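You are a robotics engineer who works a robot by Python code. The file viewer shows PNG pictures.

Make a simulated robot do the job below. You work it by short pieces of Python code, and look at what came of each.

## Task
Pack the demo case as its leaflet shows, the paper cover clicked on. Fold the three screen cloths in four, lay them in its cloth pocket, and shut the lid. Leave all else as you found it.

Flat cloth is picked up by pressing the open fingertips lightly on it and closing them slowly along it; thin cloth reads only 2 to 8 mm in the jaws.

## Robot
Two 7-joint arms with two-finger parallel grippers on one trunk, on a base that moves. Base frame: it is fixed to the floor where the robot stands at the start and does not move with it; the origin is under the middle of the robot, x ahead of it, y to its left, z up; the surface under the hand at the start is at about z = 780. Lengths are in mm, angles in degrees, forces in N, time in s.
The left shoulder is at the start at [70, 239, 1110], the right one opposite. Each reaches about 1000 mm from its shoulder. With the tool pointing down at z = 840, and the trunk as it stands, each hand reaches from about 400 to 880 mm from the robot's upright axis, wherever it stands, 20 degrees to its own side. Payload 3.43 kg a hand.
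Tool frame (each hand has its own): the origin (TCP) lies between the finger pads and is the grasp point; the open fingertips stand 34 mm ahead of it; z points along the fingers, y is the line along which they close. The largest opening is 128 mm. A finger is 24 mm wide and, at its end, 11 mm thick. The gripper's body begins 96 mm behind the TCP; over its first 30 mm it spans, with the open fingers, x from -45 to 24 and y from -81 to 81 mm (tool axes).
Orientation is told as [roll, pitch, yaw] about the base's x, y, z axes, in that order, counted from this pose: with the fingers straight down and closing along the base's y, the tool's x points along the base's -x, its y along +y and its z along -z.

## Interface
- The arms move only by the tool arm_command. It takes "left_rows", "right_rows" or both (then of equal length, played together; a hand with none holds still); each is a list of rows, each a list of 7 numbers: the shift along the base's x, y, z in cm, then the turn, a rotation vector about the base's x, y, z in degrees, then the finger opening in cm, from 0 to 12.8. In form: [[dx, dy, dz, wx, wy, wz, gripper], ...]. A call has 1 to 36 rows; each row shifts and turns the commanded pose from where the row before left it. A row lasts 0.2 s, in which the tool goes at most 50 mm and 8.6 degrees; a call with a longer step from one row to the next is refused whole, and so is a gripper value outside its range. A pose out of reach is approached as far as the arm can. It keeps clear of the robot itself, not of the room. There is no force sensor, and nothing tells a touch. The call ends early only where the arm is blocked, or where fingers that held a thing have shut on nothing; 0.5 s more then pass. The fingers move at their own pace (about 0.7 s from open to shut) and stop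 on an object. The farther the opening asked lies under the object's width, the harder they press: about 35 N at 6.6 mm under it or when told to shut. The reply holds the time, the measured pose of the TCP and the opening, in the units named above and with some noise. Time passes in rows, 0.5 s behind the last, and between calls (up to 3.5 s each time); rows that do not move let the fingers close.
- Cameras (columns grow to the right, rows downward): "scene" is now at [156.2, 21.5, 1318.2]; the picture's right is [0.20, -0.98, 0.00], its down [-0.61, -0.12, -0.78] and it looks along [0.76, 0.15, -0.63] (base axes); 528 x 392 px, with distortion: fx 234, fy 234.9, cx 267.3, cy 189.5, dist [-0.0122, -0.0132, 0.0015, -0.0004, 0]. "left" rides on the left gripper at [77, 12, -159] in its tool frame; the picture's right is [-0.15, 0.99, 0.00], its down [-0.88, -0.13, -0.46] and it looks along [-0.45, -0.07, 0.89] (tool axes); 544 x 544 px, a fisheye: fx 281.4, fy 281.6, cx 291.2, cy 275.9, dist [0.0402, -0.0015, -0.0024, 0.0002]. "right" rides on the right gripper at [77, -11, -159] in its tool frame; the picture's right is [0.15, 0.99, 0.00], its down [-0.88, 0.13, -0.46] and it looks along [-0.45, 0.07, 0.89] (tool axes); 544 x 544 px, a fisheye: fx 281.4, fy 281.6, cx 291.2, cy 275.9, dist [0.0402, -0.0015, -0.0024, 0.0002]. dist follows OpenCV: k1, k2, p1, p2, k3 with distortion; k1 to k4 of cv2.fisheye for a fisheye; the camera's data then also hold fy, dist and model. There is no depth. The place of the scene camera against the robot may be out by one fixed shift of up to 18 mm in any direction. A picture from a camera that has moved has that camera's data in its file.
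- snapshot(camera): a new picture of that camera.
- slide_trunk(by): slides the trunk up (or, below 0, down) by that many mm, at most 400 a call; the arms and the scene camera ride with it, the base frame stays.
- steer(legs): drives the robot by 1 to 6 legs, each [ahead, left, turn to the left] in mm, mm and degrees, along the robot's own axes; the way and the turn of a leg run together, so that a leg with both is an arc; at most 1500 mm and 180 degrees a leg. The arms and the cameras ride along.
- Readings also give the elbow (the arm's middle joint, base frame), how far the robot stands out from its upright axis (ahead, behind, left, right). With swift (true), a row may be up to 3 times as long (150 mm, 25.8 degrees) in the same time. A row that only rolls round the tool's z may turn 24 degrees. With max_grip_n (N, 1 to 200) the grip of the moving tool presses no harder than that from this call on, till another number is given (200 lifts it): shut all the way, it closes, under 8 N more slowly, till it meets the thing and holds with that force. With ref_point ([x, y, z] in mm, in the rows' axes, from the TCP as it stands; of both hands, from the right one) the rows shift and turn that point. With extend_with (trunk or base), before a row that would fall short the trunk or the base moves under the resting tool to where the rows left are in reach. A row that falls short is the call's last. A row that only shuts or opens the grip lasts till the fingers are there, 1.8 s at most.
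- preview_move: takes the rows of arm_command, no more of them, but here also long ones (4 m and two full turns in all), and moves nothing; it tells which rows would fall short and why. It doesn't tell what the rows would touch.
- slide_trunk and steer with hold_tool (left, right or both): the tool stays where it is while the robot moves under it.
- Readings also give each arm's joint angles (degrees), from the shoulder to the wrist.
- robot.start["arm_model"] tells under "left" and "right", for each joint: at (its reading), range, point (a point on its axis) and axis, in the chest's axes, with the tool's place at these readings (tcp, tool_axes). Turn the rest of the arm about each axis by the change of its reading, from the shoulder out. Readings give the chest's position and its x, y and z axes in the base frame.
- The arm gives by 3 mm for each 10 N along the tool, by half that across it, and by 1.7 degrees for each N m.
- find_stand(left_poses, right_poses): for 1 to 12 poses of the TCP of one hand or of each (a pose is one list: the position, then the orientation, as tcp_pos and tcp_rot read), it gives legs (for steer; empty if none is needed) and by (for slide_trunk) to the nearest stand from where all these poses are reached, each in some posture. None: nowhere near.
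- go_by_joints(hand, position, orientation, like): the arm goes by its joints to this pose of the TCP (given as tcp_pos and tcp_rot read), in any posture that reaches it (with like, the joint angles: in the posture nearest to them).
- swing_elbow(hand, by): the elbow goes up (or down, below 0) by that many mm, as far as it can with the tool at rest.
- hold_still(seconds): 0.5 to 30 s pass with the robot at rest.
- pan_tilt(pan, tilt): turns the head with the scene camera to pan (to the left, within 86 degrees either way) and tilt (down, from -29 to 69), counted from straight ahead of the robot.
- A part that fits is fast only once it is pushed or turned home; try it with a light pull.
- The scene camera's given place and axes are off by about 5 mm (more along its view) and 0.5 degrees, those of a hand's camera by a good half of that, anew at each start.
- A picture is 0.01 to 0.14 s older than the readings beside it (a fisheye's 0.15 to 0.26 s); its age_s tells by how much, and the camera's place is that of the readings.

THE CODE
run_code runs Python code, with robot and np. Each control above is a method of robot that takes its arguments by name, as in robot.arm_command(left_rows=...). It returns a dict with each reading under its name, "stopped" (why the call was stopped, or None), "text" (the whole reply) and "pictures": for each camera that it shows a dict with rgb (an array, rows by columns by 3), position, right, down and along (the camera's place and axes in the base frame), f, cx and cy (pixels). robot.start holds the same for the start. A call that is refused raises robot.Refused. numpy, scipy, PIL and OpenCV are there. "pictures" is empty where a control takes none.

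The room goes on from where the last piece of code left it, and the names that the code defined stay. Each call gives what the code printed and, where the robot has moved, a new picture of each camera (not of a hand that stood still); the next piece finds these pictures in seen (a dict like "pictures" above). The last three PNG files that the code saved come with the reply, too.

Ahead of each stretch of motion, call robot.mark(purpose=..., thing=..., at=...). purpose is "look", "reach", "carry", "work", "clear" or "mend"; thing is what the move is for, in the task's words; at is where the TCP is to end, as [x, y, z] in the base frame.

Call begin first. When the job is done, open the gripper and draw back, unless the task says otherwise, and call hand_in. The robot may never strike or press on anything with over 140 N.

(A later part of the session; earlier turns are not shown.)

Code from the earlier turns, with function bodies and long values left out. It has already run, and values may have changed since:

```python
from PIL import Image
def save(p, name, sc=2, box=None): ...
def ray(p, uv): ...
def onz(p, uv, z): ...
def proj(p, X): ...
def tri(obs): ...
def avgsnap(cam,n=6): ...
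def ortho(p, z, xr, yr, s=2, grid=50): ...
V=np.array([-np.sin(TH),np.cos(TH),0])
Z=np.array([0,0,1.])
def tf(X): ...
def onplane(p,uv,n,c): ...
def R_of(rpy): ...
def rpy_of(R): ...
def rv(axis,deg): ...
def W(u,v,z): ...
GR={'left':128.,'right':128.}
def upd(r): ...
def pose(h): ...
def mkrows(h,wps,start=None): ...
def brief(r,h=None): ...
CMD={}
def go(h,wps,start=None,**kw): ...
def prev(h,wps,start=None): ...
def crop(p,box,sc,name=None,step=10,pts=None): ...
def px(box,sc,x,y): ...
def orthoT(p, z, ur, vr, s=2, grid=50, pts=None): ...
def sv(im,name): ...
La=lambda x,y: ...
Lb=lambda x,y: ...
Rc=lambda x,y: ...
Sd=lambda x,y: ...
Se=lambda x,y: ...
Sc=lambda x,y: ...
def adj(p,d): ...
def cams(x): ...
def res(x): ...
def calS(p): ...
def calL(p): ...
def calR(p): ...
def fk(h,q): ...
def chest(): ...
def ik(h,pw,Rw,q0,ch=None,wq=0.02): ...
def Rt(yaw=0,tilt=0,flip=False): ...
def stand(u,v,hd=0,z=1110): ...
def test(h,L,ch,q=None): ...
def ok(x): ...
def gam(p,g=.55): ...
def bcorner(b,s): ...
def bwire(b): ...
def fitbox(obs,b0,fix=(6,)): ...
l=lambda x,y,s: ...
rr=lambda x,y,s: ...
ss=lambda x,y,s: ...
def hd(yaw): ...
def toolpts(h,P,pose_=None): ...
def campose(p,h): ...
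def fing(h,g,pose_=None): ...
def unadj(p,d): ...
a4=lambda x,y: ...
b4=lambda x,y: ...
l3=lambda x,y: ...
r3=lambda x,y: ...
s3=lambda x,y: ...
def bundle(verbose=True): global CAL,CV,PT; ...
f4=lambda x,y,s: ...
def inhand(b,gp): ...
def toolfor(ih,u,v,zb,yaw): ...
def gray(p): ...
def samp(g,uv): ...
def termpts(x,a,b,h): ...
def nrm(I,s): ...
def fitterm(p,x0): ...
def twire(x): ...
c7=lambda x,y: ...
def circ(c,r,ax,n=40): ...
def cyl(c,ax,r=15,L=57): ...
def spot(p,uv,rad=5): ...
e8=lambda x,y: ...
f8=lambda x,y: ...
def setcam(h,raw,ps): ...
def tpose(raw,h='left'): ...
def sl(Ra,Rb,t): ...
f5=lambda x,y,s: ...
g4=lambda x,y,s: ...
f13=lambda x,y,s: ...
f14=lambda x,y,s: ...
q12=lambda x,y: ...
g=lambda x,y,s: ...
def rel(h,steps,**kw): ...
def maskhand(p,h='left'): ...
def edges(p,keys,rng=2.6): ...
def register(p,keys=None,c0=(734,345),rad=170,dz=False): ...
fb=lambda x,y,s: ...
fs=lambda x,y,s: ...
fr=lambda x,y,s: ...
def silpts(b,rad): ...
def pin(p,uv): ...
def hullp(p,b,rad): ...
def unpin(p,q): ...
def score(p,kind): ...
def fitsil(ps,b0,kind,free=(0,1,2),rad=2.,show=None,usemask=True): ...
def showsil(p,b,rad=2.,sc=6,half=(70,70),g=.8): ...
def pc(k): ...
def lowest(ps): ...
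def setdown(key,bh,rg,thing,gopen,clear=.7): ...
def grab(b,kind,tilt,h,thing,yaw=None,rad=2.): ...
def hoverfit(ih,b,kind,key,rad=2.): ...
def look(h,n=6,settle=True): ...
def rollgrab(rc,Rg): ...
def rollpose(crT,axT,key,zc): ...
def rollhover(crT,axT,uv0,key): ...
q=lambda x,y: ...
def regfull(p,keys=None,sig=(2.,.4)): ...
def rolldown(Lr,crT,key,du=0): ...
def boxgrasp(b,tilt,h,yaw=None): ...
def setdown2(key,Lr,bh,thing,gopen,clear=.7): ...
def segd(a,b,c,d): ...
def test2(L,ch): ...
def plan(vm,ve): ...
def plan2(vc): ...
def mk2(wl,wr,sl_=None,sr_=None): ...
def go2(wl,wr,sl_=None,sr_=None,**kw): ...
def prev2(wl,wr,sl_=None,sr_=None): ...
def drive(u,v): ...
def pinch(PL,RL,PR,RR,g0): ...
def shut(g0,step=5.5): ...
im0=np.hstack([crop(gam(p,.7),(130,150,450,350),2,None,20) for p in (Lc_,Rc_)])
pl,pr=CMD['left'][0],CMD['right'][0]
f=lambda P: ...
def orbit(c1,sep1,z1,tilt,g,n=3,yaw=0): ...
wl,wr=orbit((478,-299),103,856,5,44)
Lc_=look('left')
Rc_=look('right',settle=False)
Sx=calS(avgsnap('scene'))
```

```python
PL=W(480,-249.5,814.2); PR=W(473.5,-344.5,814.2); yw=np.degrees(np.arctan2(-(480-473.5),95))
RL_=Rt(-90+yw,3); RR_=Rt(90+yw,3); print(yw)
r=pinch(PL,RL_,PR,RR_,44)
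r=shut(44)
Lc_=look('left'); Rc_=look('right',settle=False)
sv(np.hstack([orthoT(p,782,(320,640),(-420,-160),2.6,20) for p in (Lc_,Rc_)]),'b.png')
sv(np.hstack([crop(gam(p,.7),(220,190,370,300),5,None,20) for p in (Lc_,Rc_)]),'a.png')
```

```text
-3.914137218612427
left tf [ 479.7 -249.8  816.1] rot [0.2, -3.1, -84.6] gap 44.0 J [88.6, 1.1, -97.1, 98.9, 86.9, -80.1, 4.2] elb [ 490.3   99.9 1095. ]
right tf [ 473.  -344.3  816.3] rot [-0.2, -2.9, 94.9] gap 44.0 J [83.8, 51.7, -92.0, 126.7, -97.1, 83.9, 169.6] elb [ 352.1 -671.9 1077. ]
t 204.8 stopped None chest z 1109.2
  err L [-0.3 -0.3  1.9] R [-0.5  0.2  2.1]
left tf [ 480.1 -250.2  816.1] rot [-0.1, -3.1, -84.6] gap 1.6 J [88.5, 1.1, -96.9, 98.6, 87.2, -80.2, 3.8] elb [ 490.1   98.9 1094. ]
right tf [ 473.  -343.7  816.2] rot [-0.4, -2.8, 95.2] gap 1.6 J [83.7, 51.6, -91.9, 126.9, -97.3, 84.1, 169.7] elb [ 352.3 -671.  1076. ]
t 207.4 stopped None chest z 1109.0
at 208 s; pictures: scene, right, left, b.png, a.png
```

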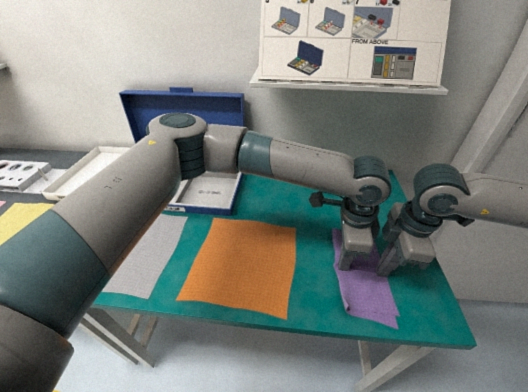

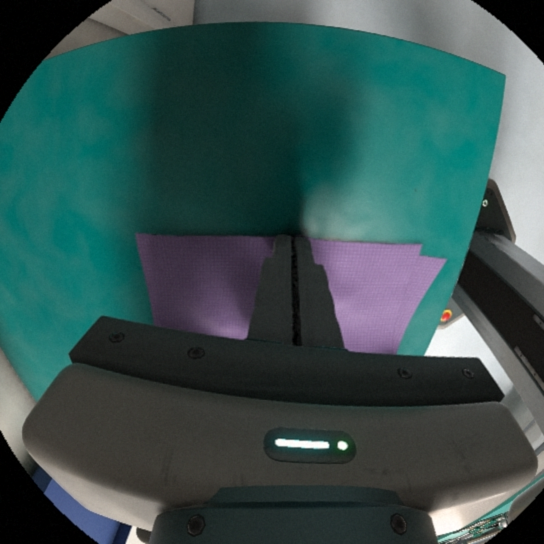

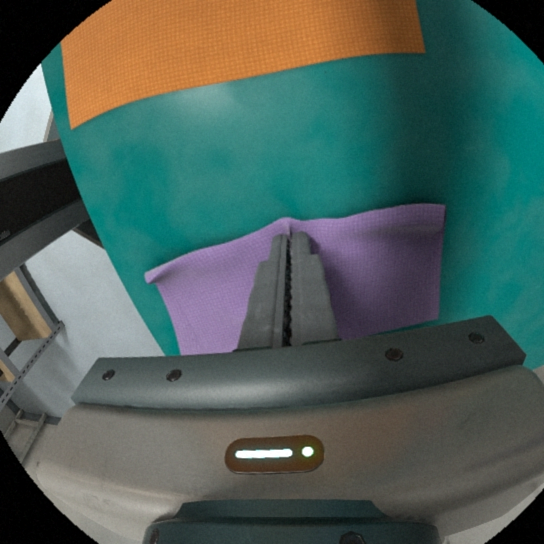

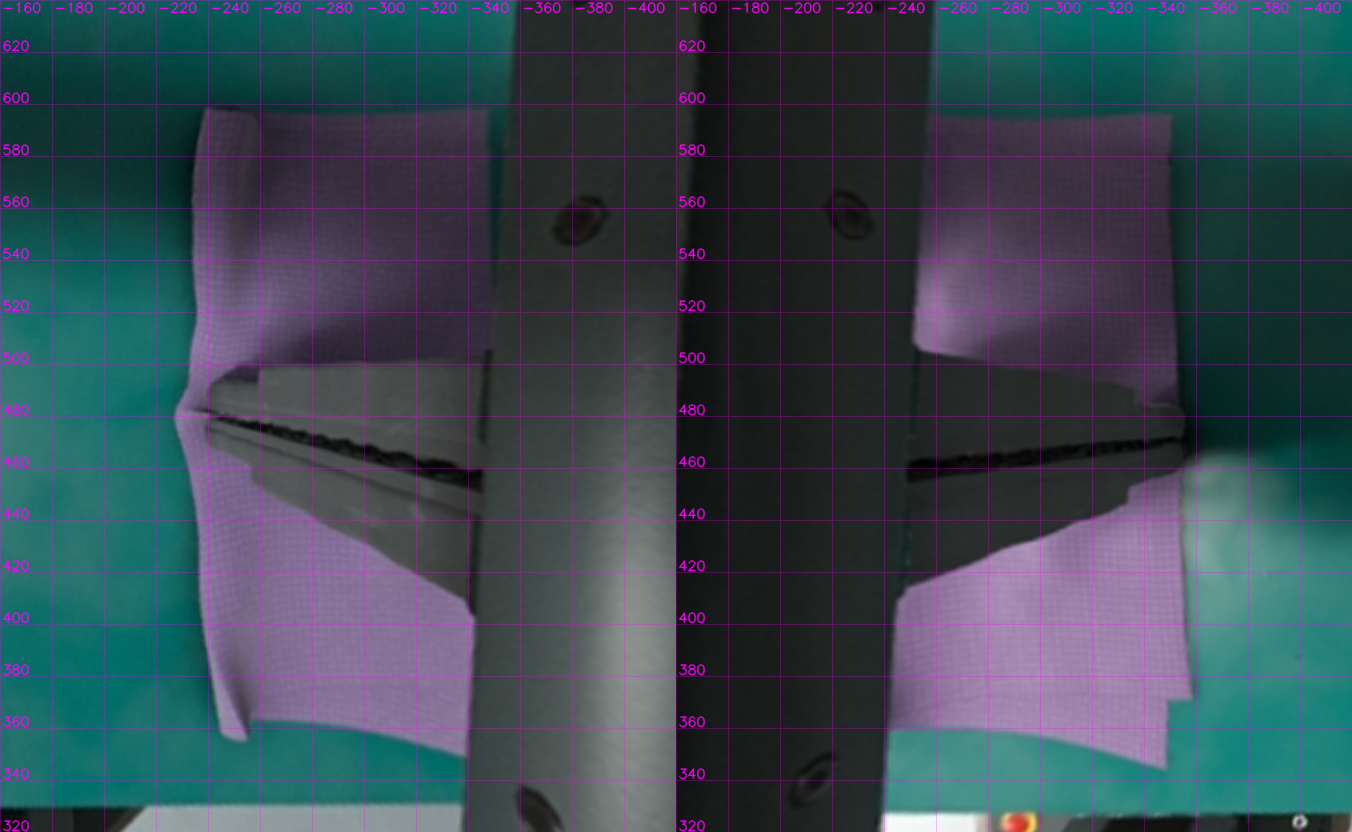

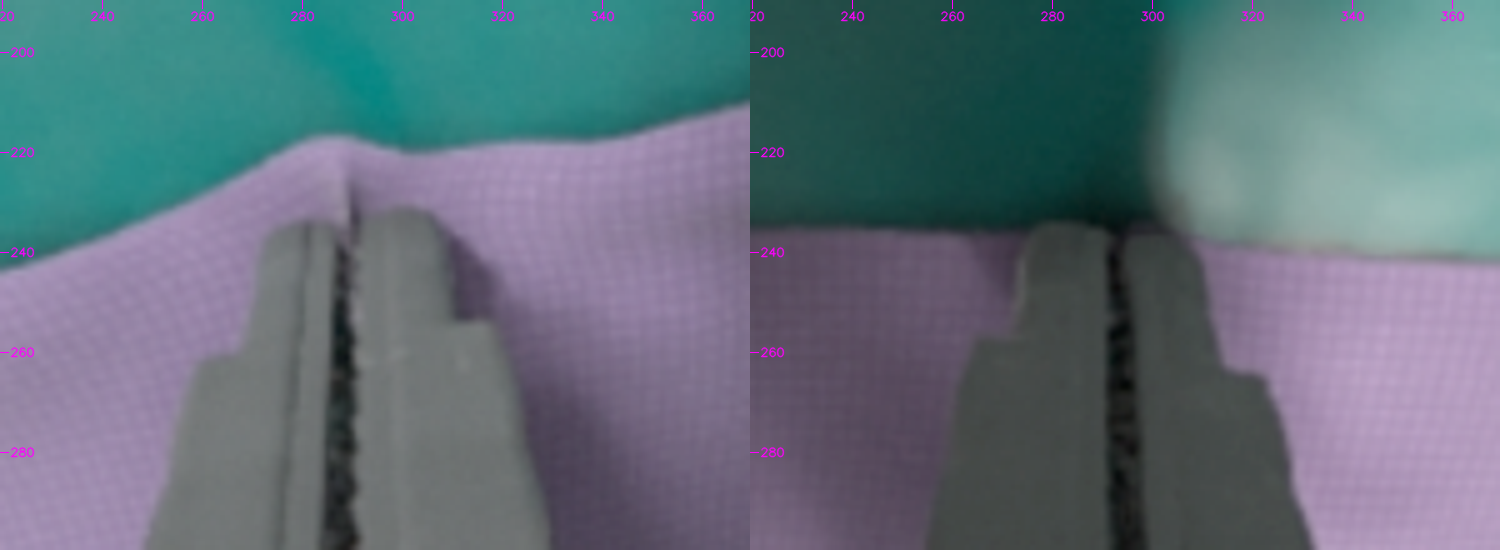

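```python
robot.mark(purpose='mend', thing='purple screen cloth', at=(PL+22*Z-25*V).tolist())
rows=[[0,0,0,0,0,0,g/10] for g in (12,18,24,30,36,42,46)]
r=upd(robot.arm_command(left_rows=rows,right_rows=rows)); GR['left']=GR['right']=46
r=go2([dict(p=PL+12*Z,v=12),dict(p=W(480,-274,842),R=Rt(-90,0),g=100,v=14)],[dict(p=PR+12*Z,v=12),dict(p=W(474,-385,842),R=Rt(90,2),g=44,v=14)],CMD['left'],CMD['right'])
Lc_=look('left'); Rc_=look('right',settle=False)
sv(np.hstack([orthoT(gam(p,.8),782,(330,630),(-400,-200),3.6,20) for p in (Lc_,Rc_)]),'b.png')
```

```text
left tf [ 480.8 -273.7  841.9] rot [0.1, -0.2, -80.6] gap 99.6 J [90.9, -3.4, -95.5, 94.1, 90.2, -84.2, 7.6] elb [ 486.8   66.  1113. ]
right tf [ 474.2 -384.7  841.9] rot [-0.2, -2.0, 99.1] gap 42.8 J [86.0, 56.8, -90.0, 126.8, -93.6, 86.7, 160.2] elb [ 323.9 -695.7 1091. ]
t 211.4 stopped None chest z 1109.0
  err L [ 0.8  0.3 -0.1] R [ 0.2  0.3 -0.1]
at 212 s; pictures: scene, right, left, b.png
```

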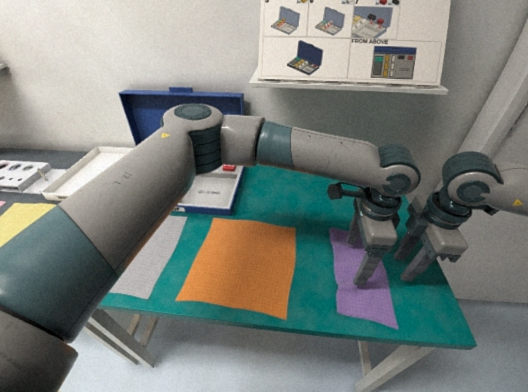

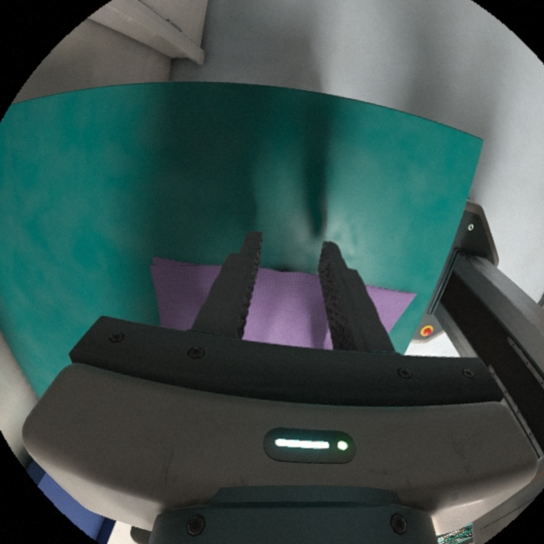

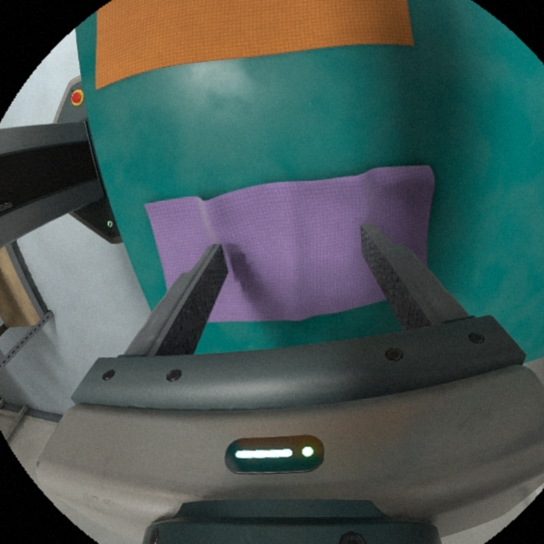

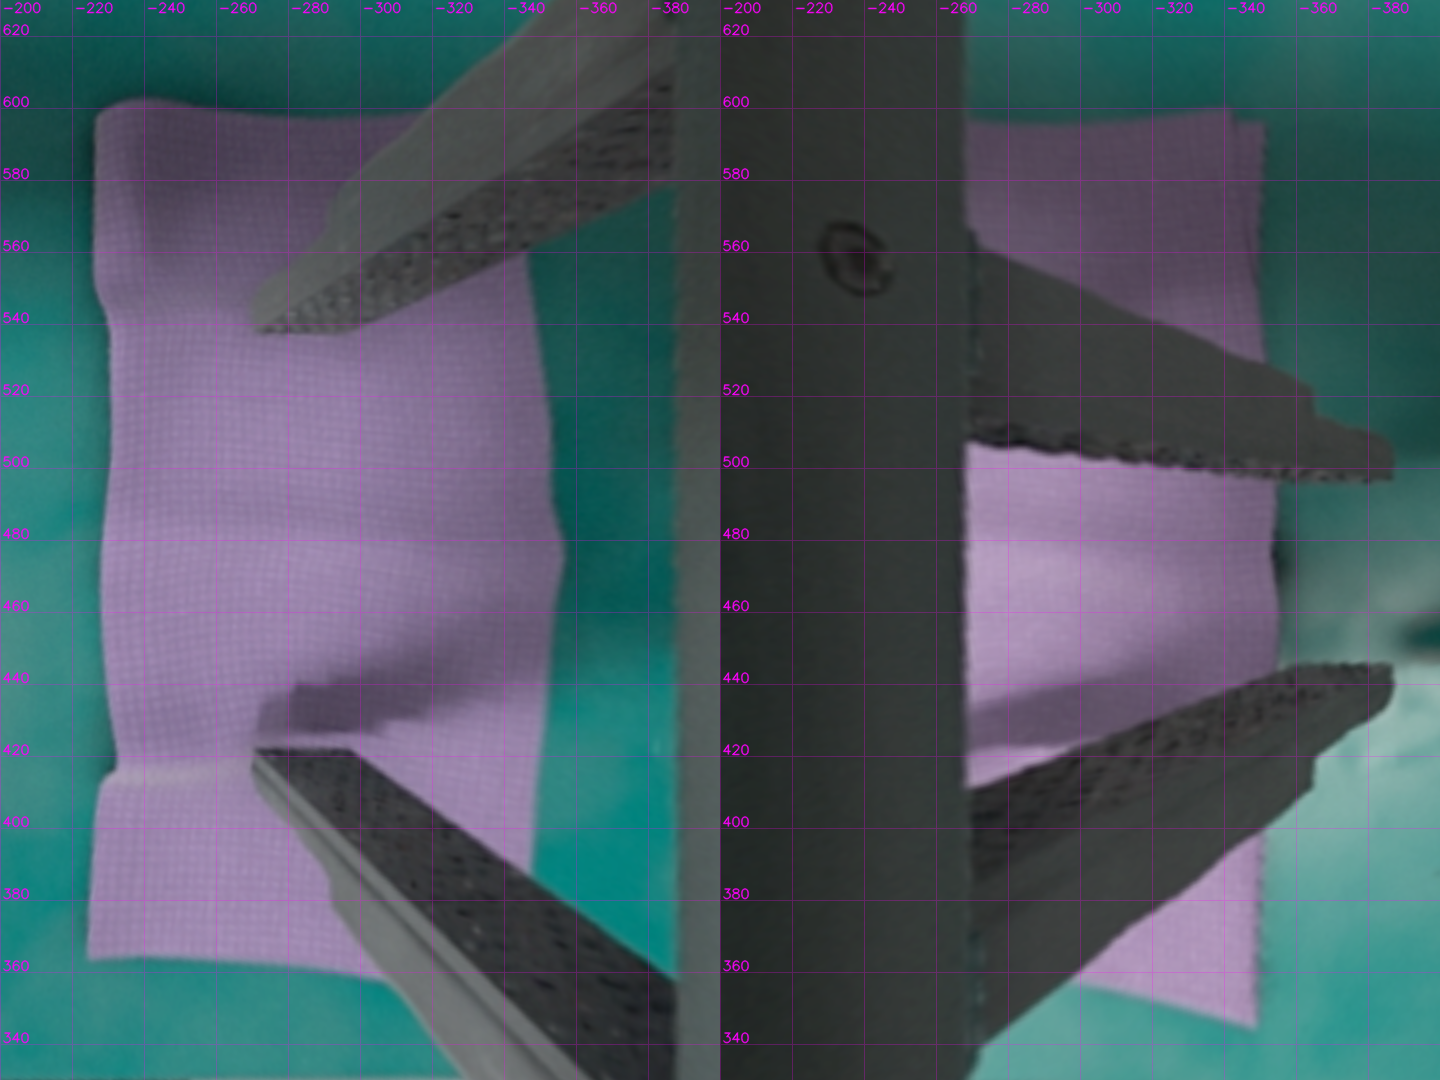

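```python
S=calS(avgsnap('scene')); L=look('left',settle=False); Rr=look('right',settle=False)
im=np.array(Image.fromarray(S['rgb']).resize((1056,784),Image.BICUBIC)); sv(im,'s.png')
sv(np.hstack([gam(L,.7)['rgb'],gam(Rr,.7)['rgb']]),'h.png')
sv(orthoT(gam(S,.7),783,(300,680),(-420,480),1.4,50),'o.png')
print(tf(pose('left')[0]),tf(pose('right')[0]))
```

```text
[ 480.7 -273.5  841.8] [ 473.9 -384.9  841.9]
at 212 s; pictures: s.png, h.png, o.png
```

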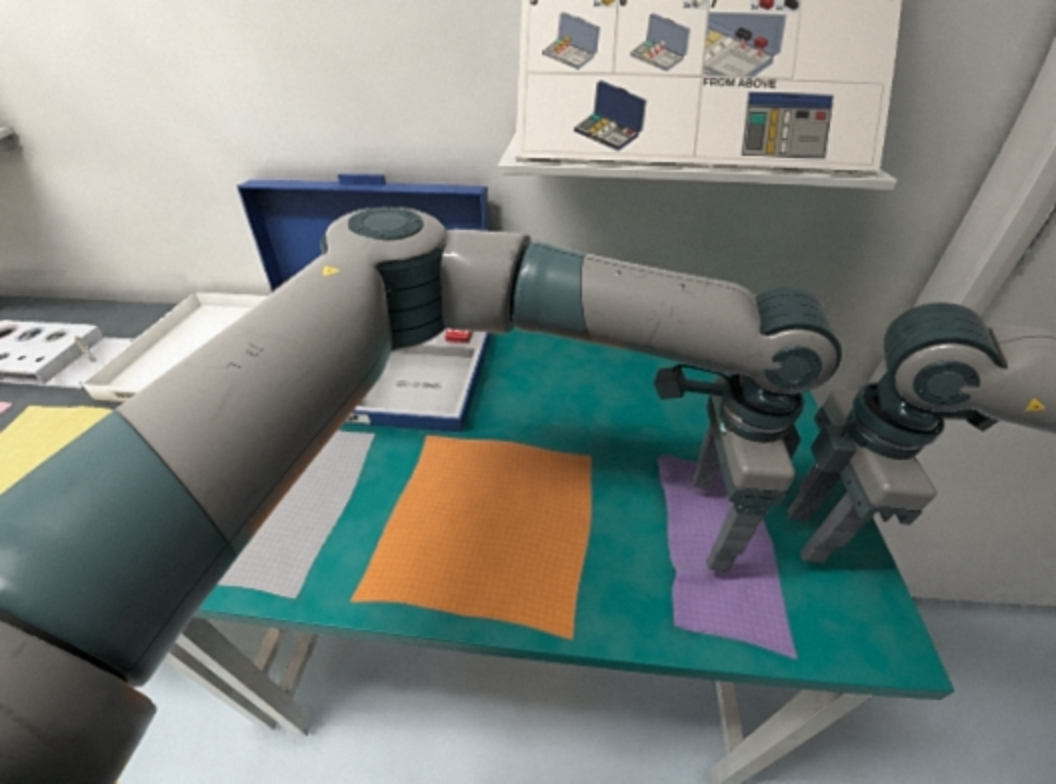

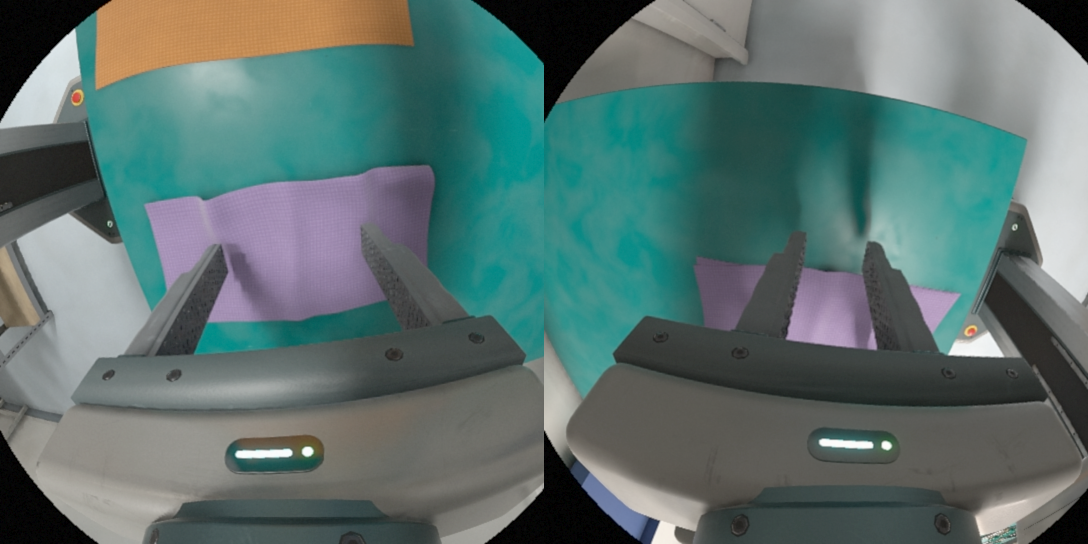

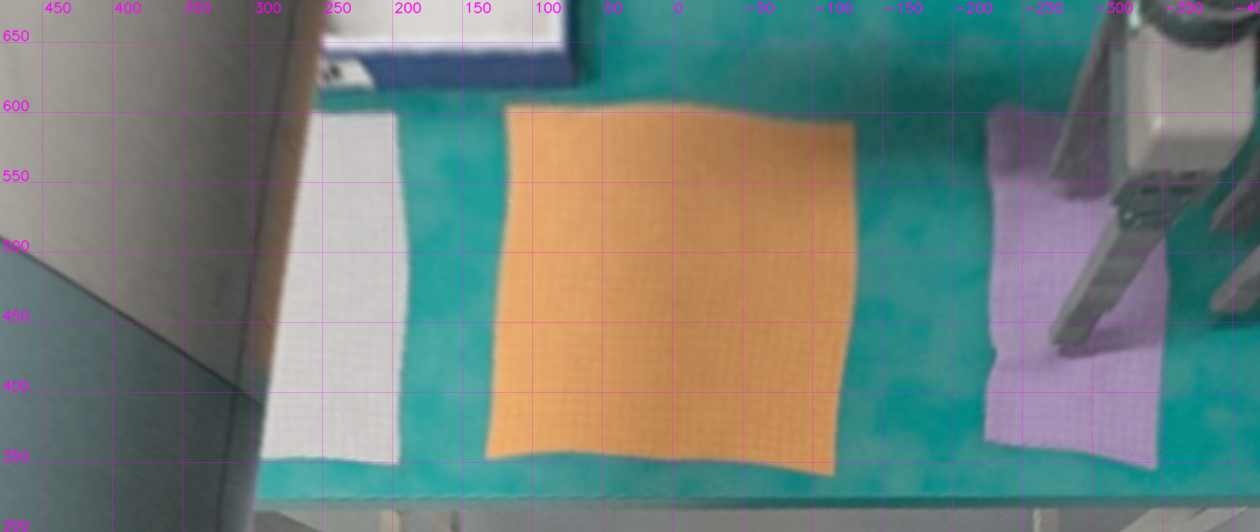

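```python
L=look('left',n=10,settle=False); Rr=look('right',n=10,settle=False)
sv(orthoT(gam(L,.8),783,(320,640),(-390,-190),3.2,20),'a.png')
sv(orthoT(gam(Rr,.8),783,(320,640),(-390,-190),3.2,20),'b.png')
crop(gam(Rr,.8),(140,230,430,340),4,'c.png',step=20);
```

```text
at 212 s; pictures: a.png, b.png, c.png
```

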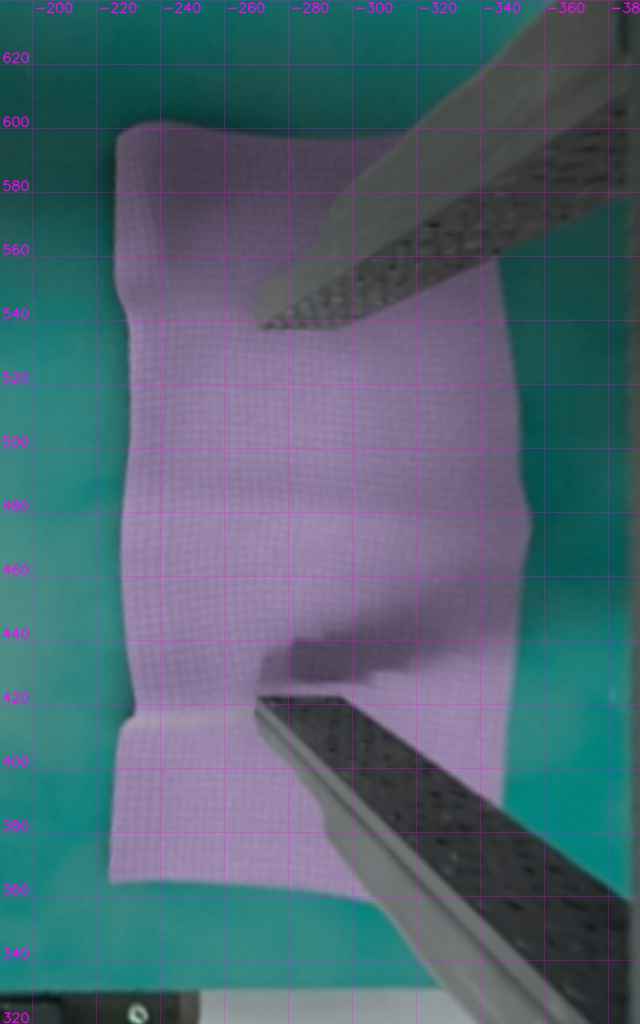

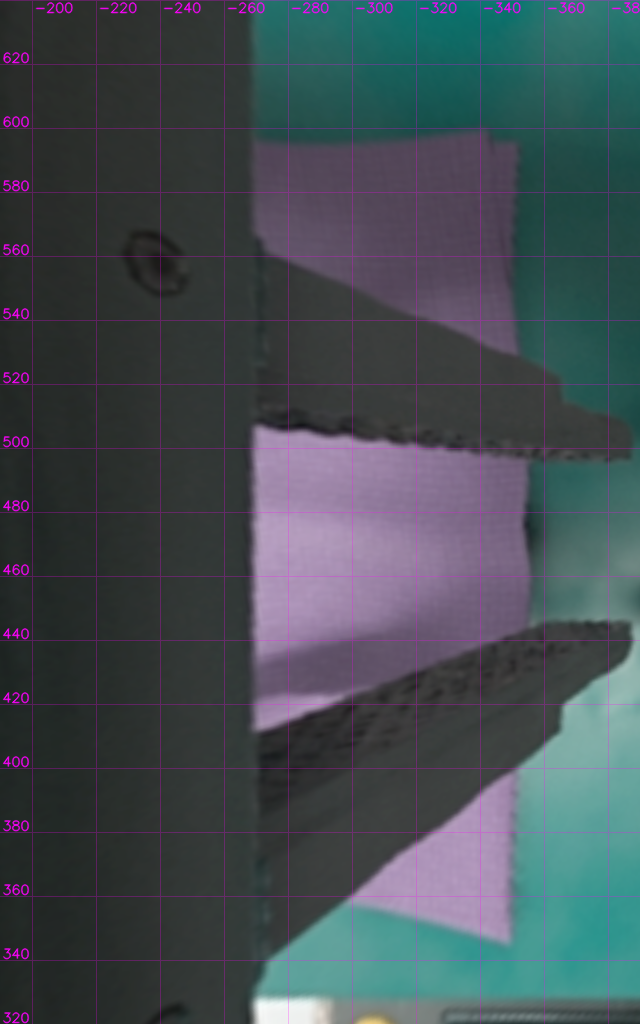

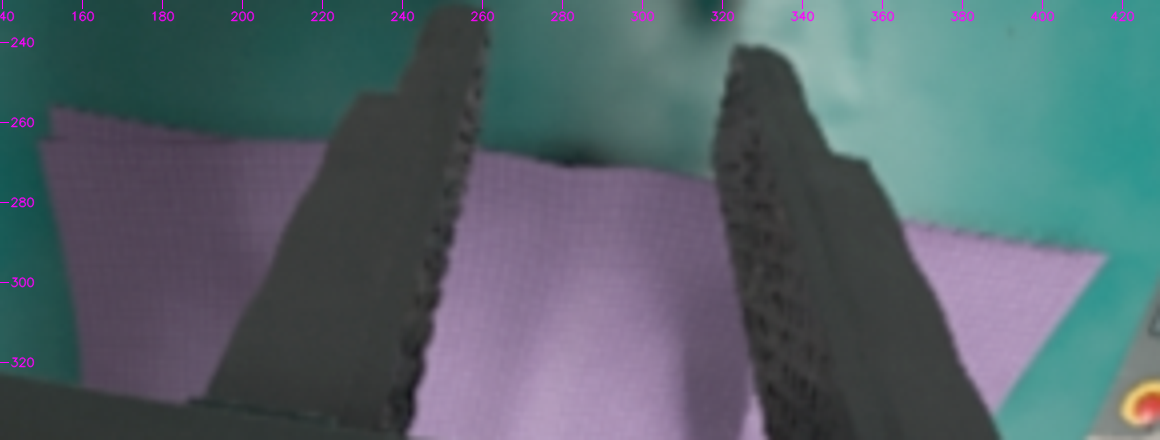

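```python
robot.mark(purpose='mend',thing='purple screen cloth: draw the top layer back to bare the lower edge',at=[float(x) for x in W(478,-236,836)])
R0=Rt(-90,0)
wps=[dict(p=W(480,-274,822),R=R0,v=20),dict(p=W(480,-274,814.8),v=4),dict(n=1),dict(p=W(480,-258,814.8),v=3.3),dict(n=1),
     dict(p=W(480,-257.5,826),v=8,b=3),dict(p=W(476,-232,838),R=Rt(-90,3),g=44,v=14)]
r=go('left',wps)
L=look('left',n=10); Rr=look('right',n=10,settle=False)
sv(np.hstack([orthoT(gam(L,.8),783,(320,640),(-390,-190),3.2,20),orthoT(gam(Rr,.8),783,(320,640),(-390,-190),3.2,20)]),'a.png')
crop(gam(Rr,.8),(140,230,430,340),4,'c.png',step=20);
```

```text
left tf [ 475.9 -231.6  838.2] rot [0.3, -3.1, -80.8] gap 43.6 J [89.8, 3.7, -95.0, 102.8, 87.7, -82.1, 9.1] elb [ 490.4  119.1 1105. ]
t 215.3 stopped None chest z 1109.0
  err [-0.1  0.4  0.2] ang 0.3
at 216 s; pictures: scene, left, a.png, c.png
```

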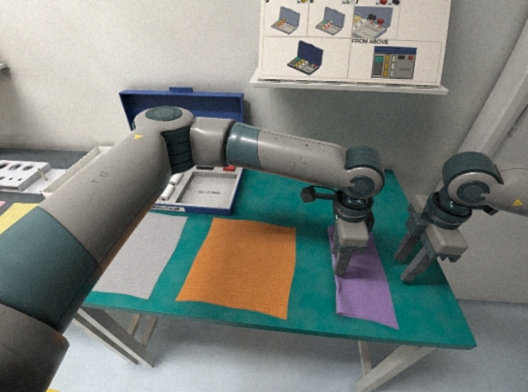

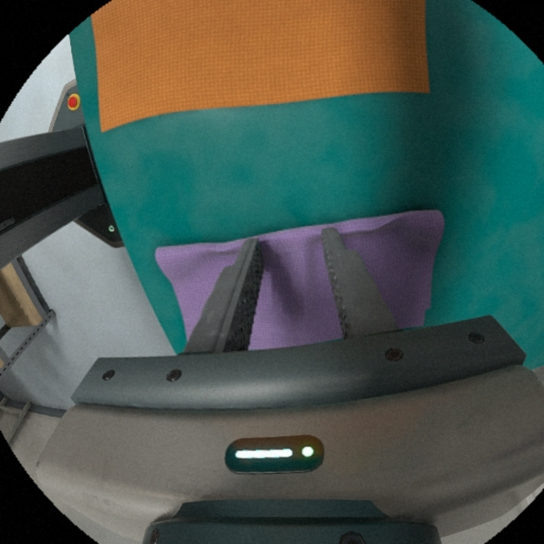

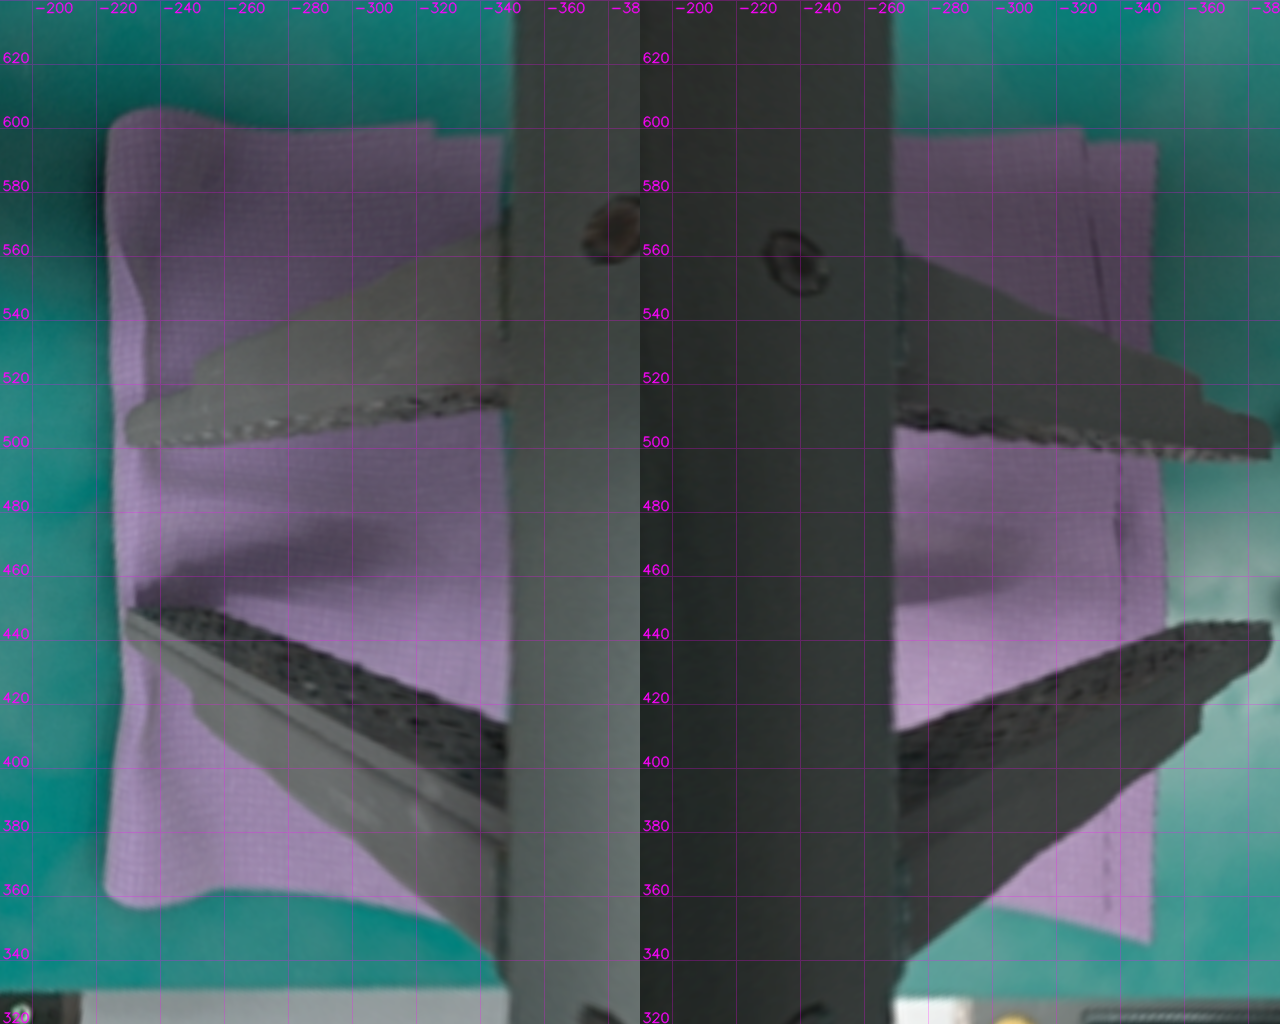

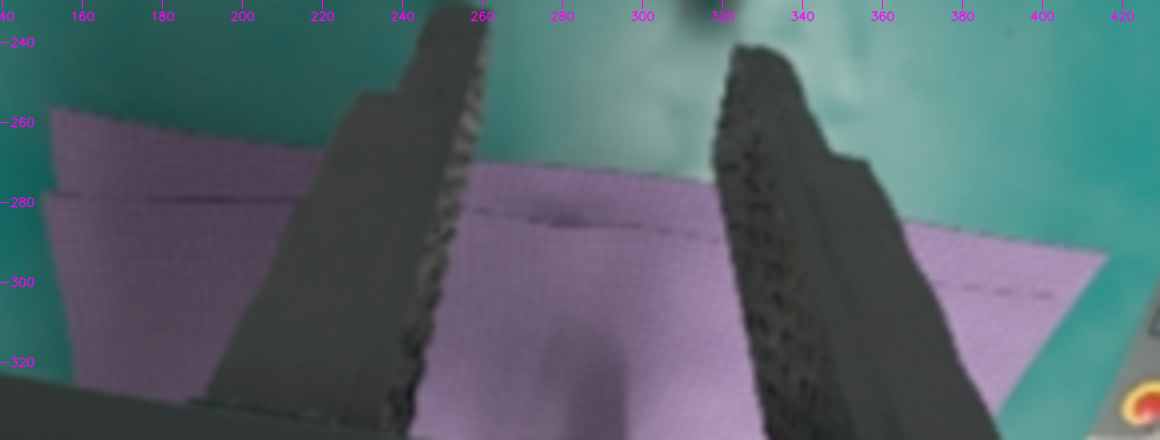

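```python
PL=W(477.5,-229.5,814.2); RL=Rt(-90,3); PR=W(474.5,-342.5,814.2); RR=Rt(90,3)
wl=[dict(p=W(477,-233,829),R=RL,v=22),dict(p=W(477.5,-231,821),v=8),dict(p=PL,v=3.5),dict(n=1)]
wr=[dict(p=W(474.5,-345,827),R=RR,v=22),dict(p=W(474.5,-342.5,818),v=9),dict(p=PR,v=3.5),dict(n=1)]
r=prev2(wl,wr)
```

```text
7 rows (step 1): every row is in reach
at 216 s; pictures: scene
```

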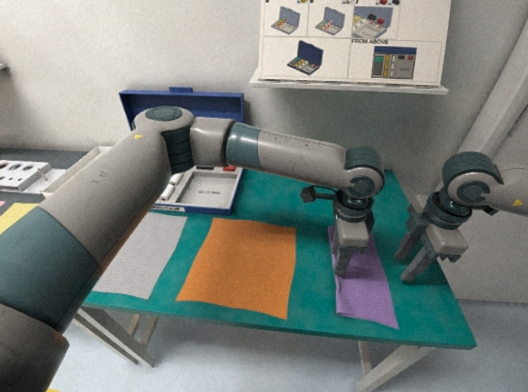

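```python
robot.mark(purpose='reach',thing='purple screen cloth: midline for the second fold',at=[float(x) for x in PR])
r=go2(wl,wr)
if not r['stopped']:
    r=shut(44)
L=look('left',n=8); Rr=look('right',n=8,settle=False)
sv(np.hstack([gam(L,.7)['rgb'],gam(Rr,.7)['rgb']]),'h.png')
sv(np.hstack([crop(gam(L,.7),(190,190,390,340),3,step=20),crop(gam(Rr,.7),(190,190,390,340),3,step=20)]),'c.png')
```

```text
left tf [ 477.7 -230.   815.6] rot [-0.2, -3.0, -80.8] gap 43.6 J [87.7, 3.8, -96.3, 101.8, 86.0, -81.2, 8.2] elb [ 490.4  119.1 1090. ]
right tf [ 474.5 -341.8  815.9] rot [-0.1, -2.7, 99.1] gap 42.8 J [83.5, 51.1, -91.7, 126.3, -97.0, 84.4, 165.6] elb [ 354.7 -668.3 1076. ]
t 217.3 stopped None chest z 1110.1
  err L [ 0.2 -0.5  1.4] R [-0.   0.7  1.7]
left tf [ 476.6 -230.6  815.8] rot [-0.5, -3.1, -80.5] gap 6.4 J [87.6, 3.8, -96.2, 101.7, 86.2, -81.2, 8.4] elb [ 490.4  119.1 1089. ]
right tf [ 474.2 -341.8  815.9] rot [0.2, -3.0, 99.3] gap 1.6 J [83.4, 51.3, -91.6, 126.0, -96.6, 84.2, 165.0] elb [ 354.6 -669.3 1076. ]
t 224.6 stopped None chest z 1110.1
at 225 s; pictures: scene, right, left, h.png, c.png
```

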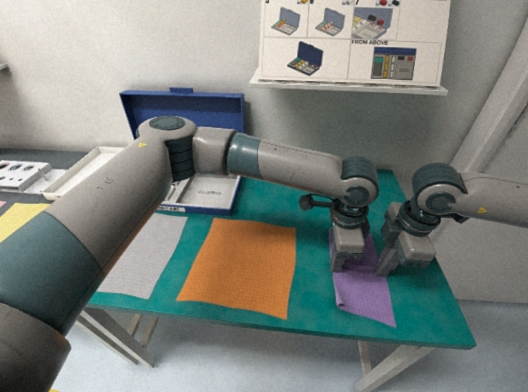

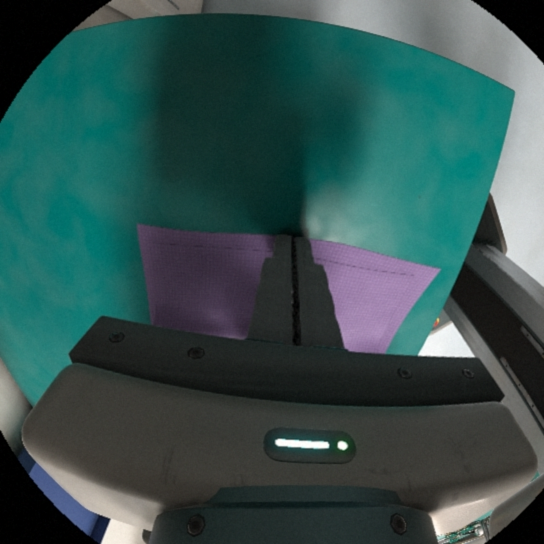

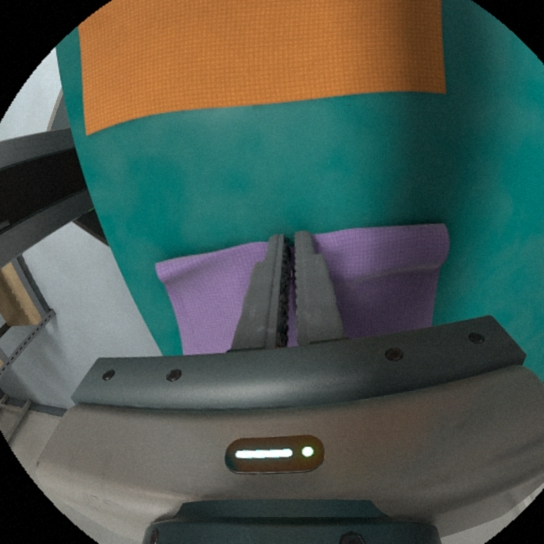

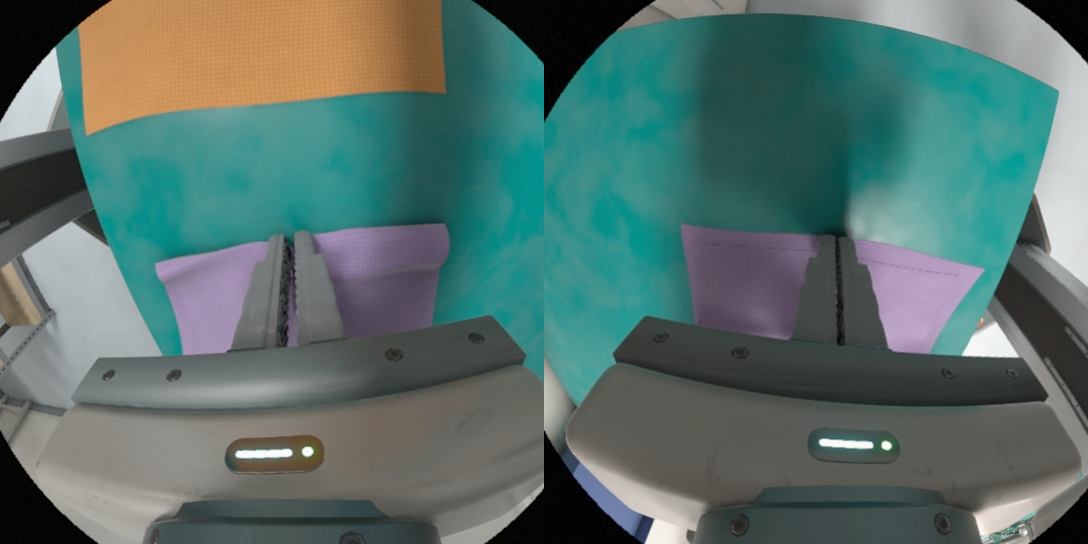

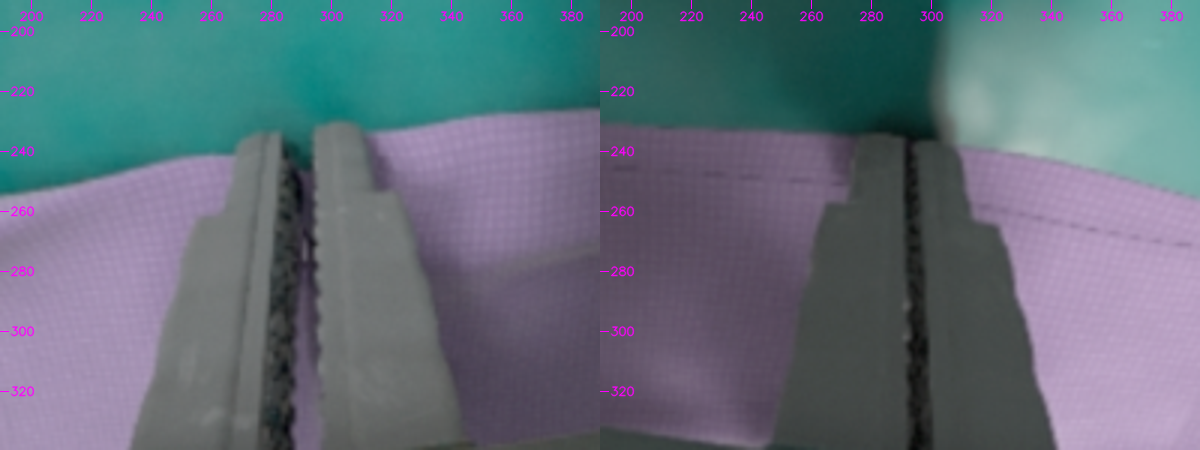

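```python
sv(np.hstack([orthoT(gam(L,.8),783,(320,640),(-390,-190),3.2,20),orthoT(gam(Rr,.8),783,(320,640),(-390,-190),3.2,20)]),'a.png')
S=calS(avgsnap('scene')); crop(gam(S,.8),(315,225,425,335),8,'c.png',step=20);
```

```text
at 225 s; pictures: a.png, c.png
```

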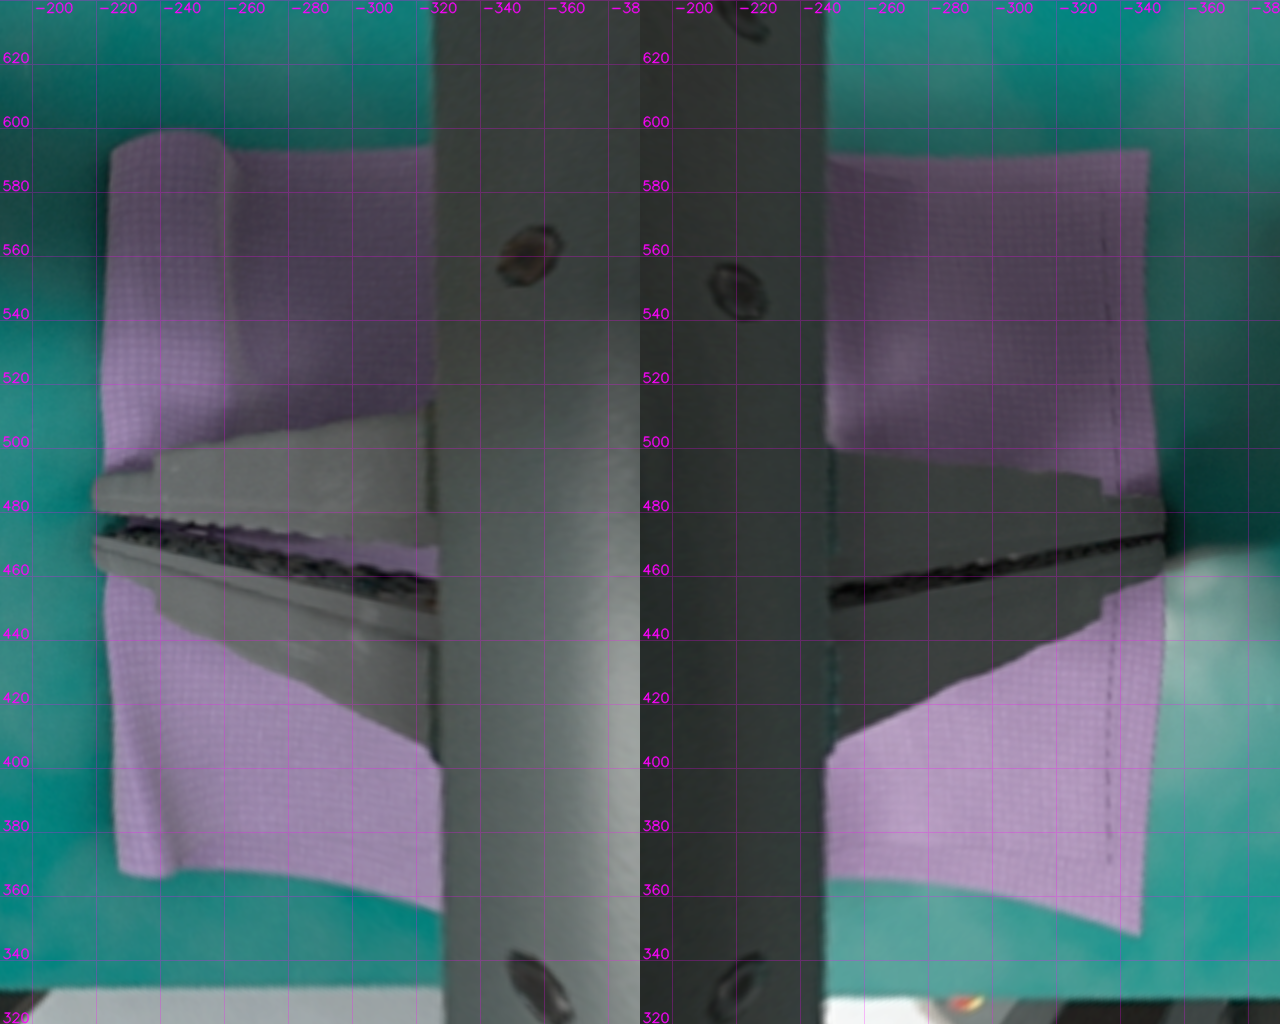

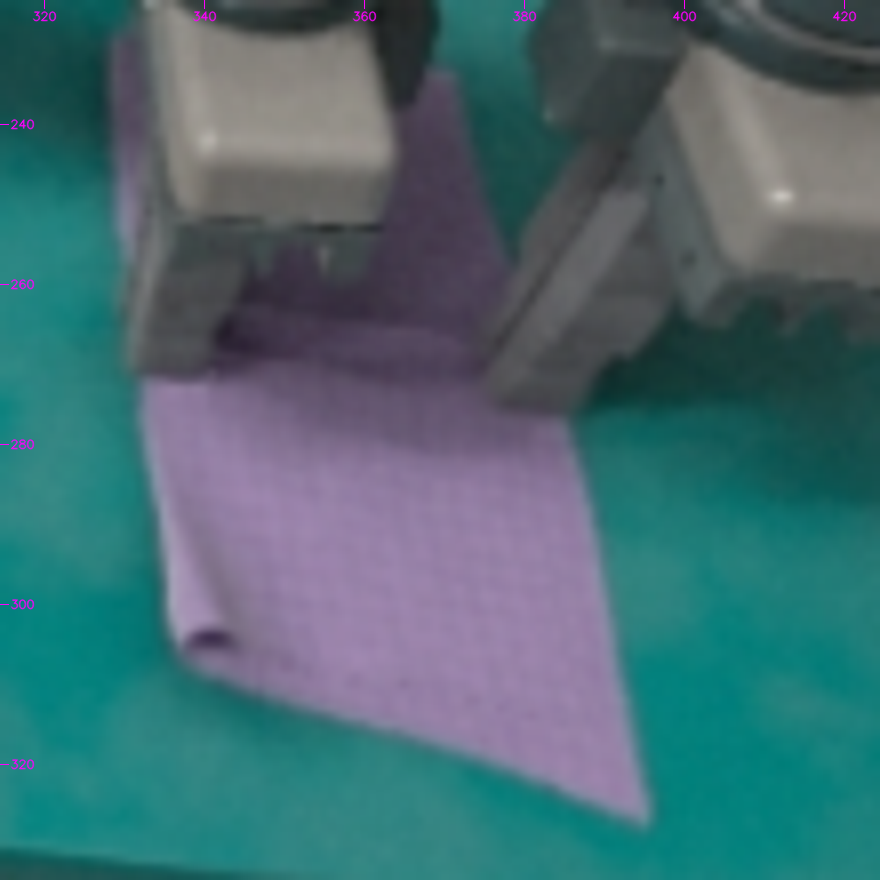

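```python
robot.mark(purpose='work',thing='purple screen cloth: lift the midline for the second fold',at=[float(x) for x in PR+45*Z])
f=lambda P:[dict(p=P+15*Z,v=8),dict(p=P+45*Z,v=15)]
r=go2(f(PL),f(PR),CMD['left'],CMD['right'])
L=look('left',n=8); Rr=look('right',n=8,settle=False); S=calS(avgsnap('scene'))
sv(np.hstack([crop(gam(L,.7),(130,170,460,370),2,step=20),crop(gam(Rr,.7),(130,170,460,370),2,step=20)]),'h.png')
crop(gam(S,.8),(315,215,425,335),8,'c.png',step=20);
```

```text
left tf [ 477.5 -230.3  859.3] rot [-0.6, -3.0, -80.5] gap 1.6 J [91.7, 3.9, -93.8, 102.3, 90.8, -83.0, 8.4] elb [ 490.5  120.1 1120. ]
right tf [ 474.2 -342.5  859.6] rot [0.2, -3.0, 99.3] gap 1.6 J [87.3, 51.6, -88.6, 126.9, -91.1, 87.6, 165.3] elb [ 354.2 -671.3 1097. ]
t 226.5 stopped None chest z 1109.1
  err L [ 0.  -0.8  0.1] R [-0.3 -0.   0.4]
at 227 s; pictures: scene, right, left, h.png, c.png
```

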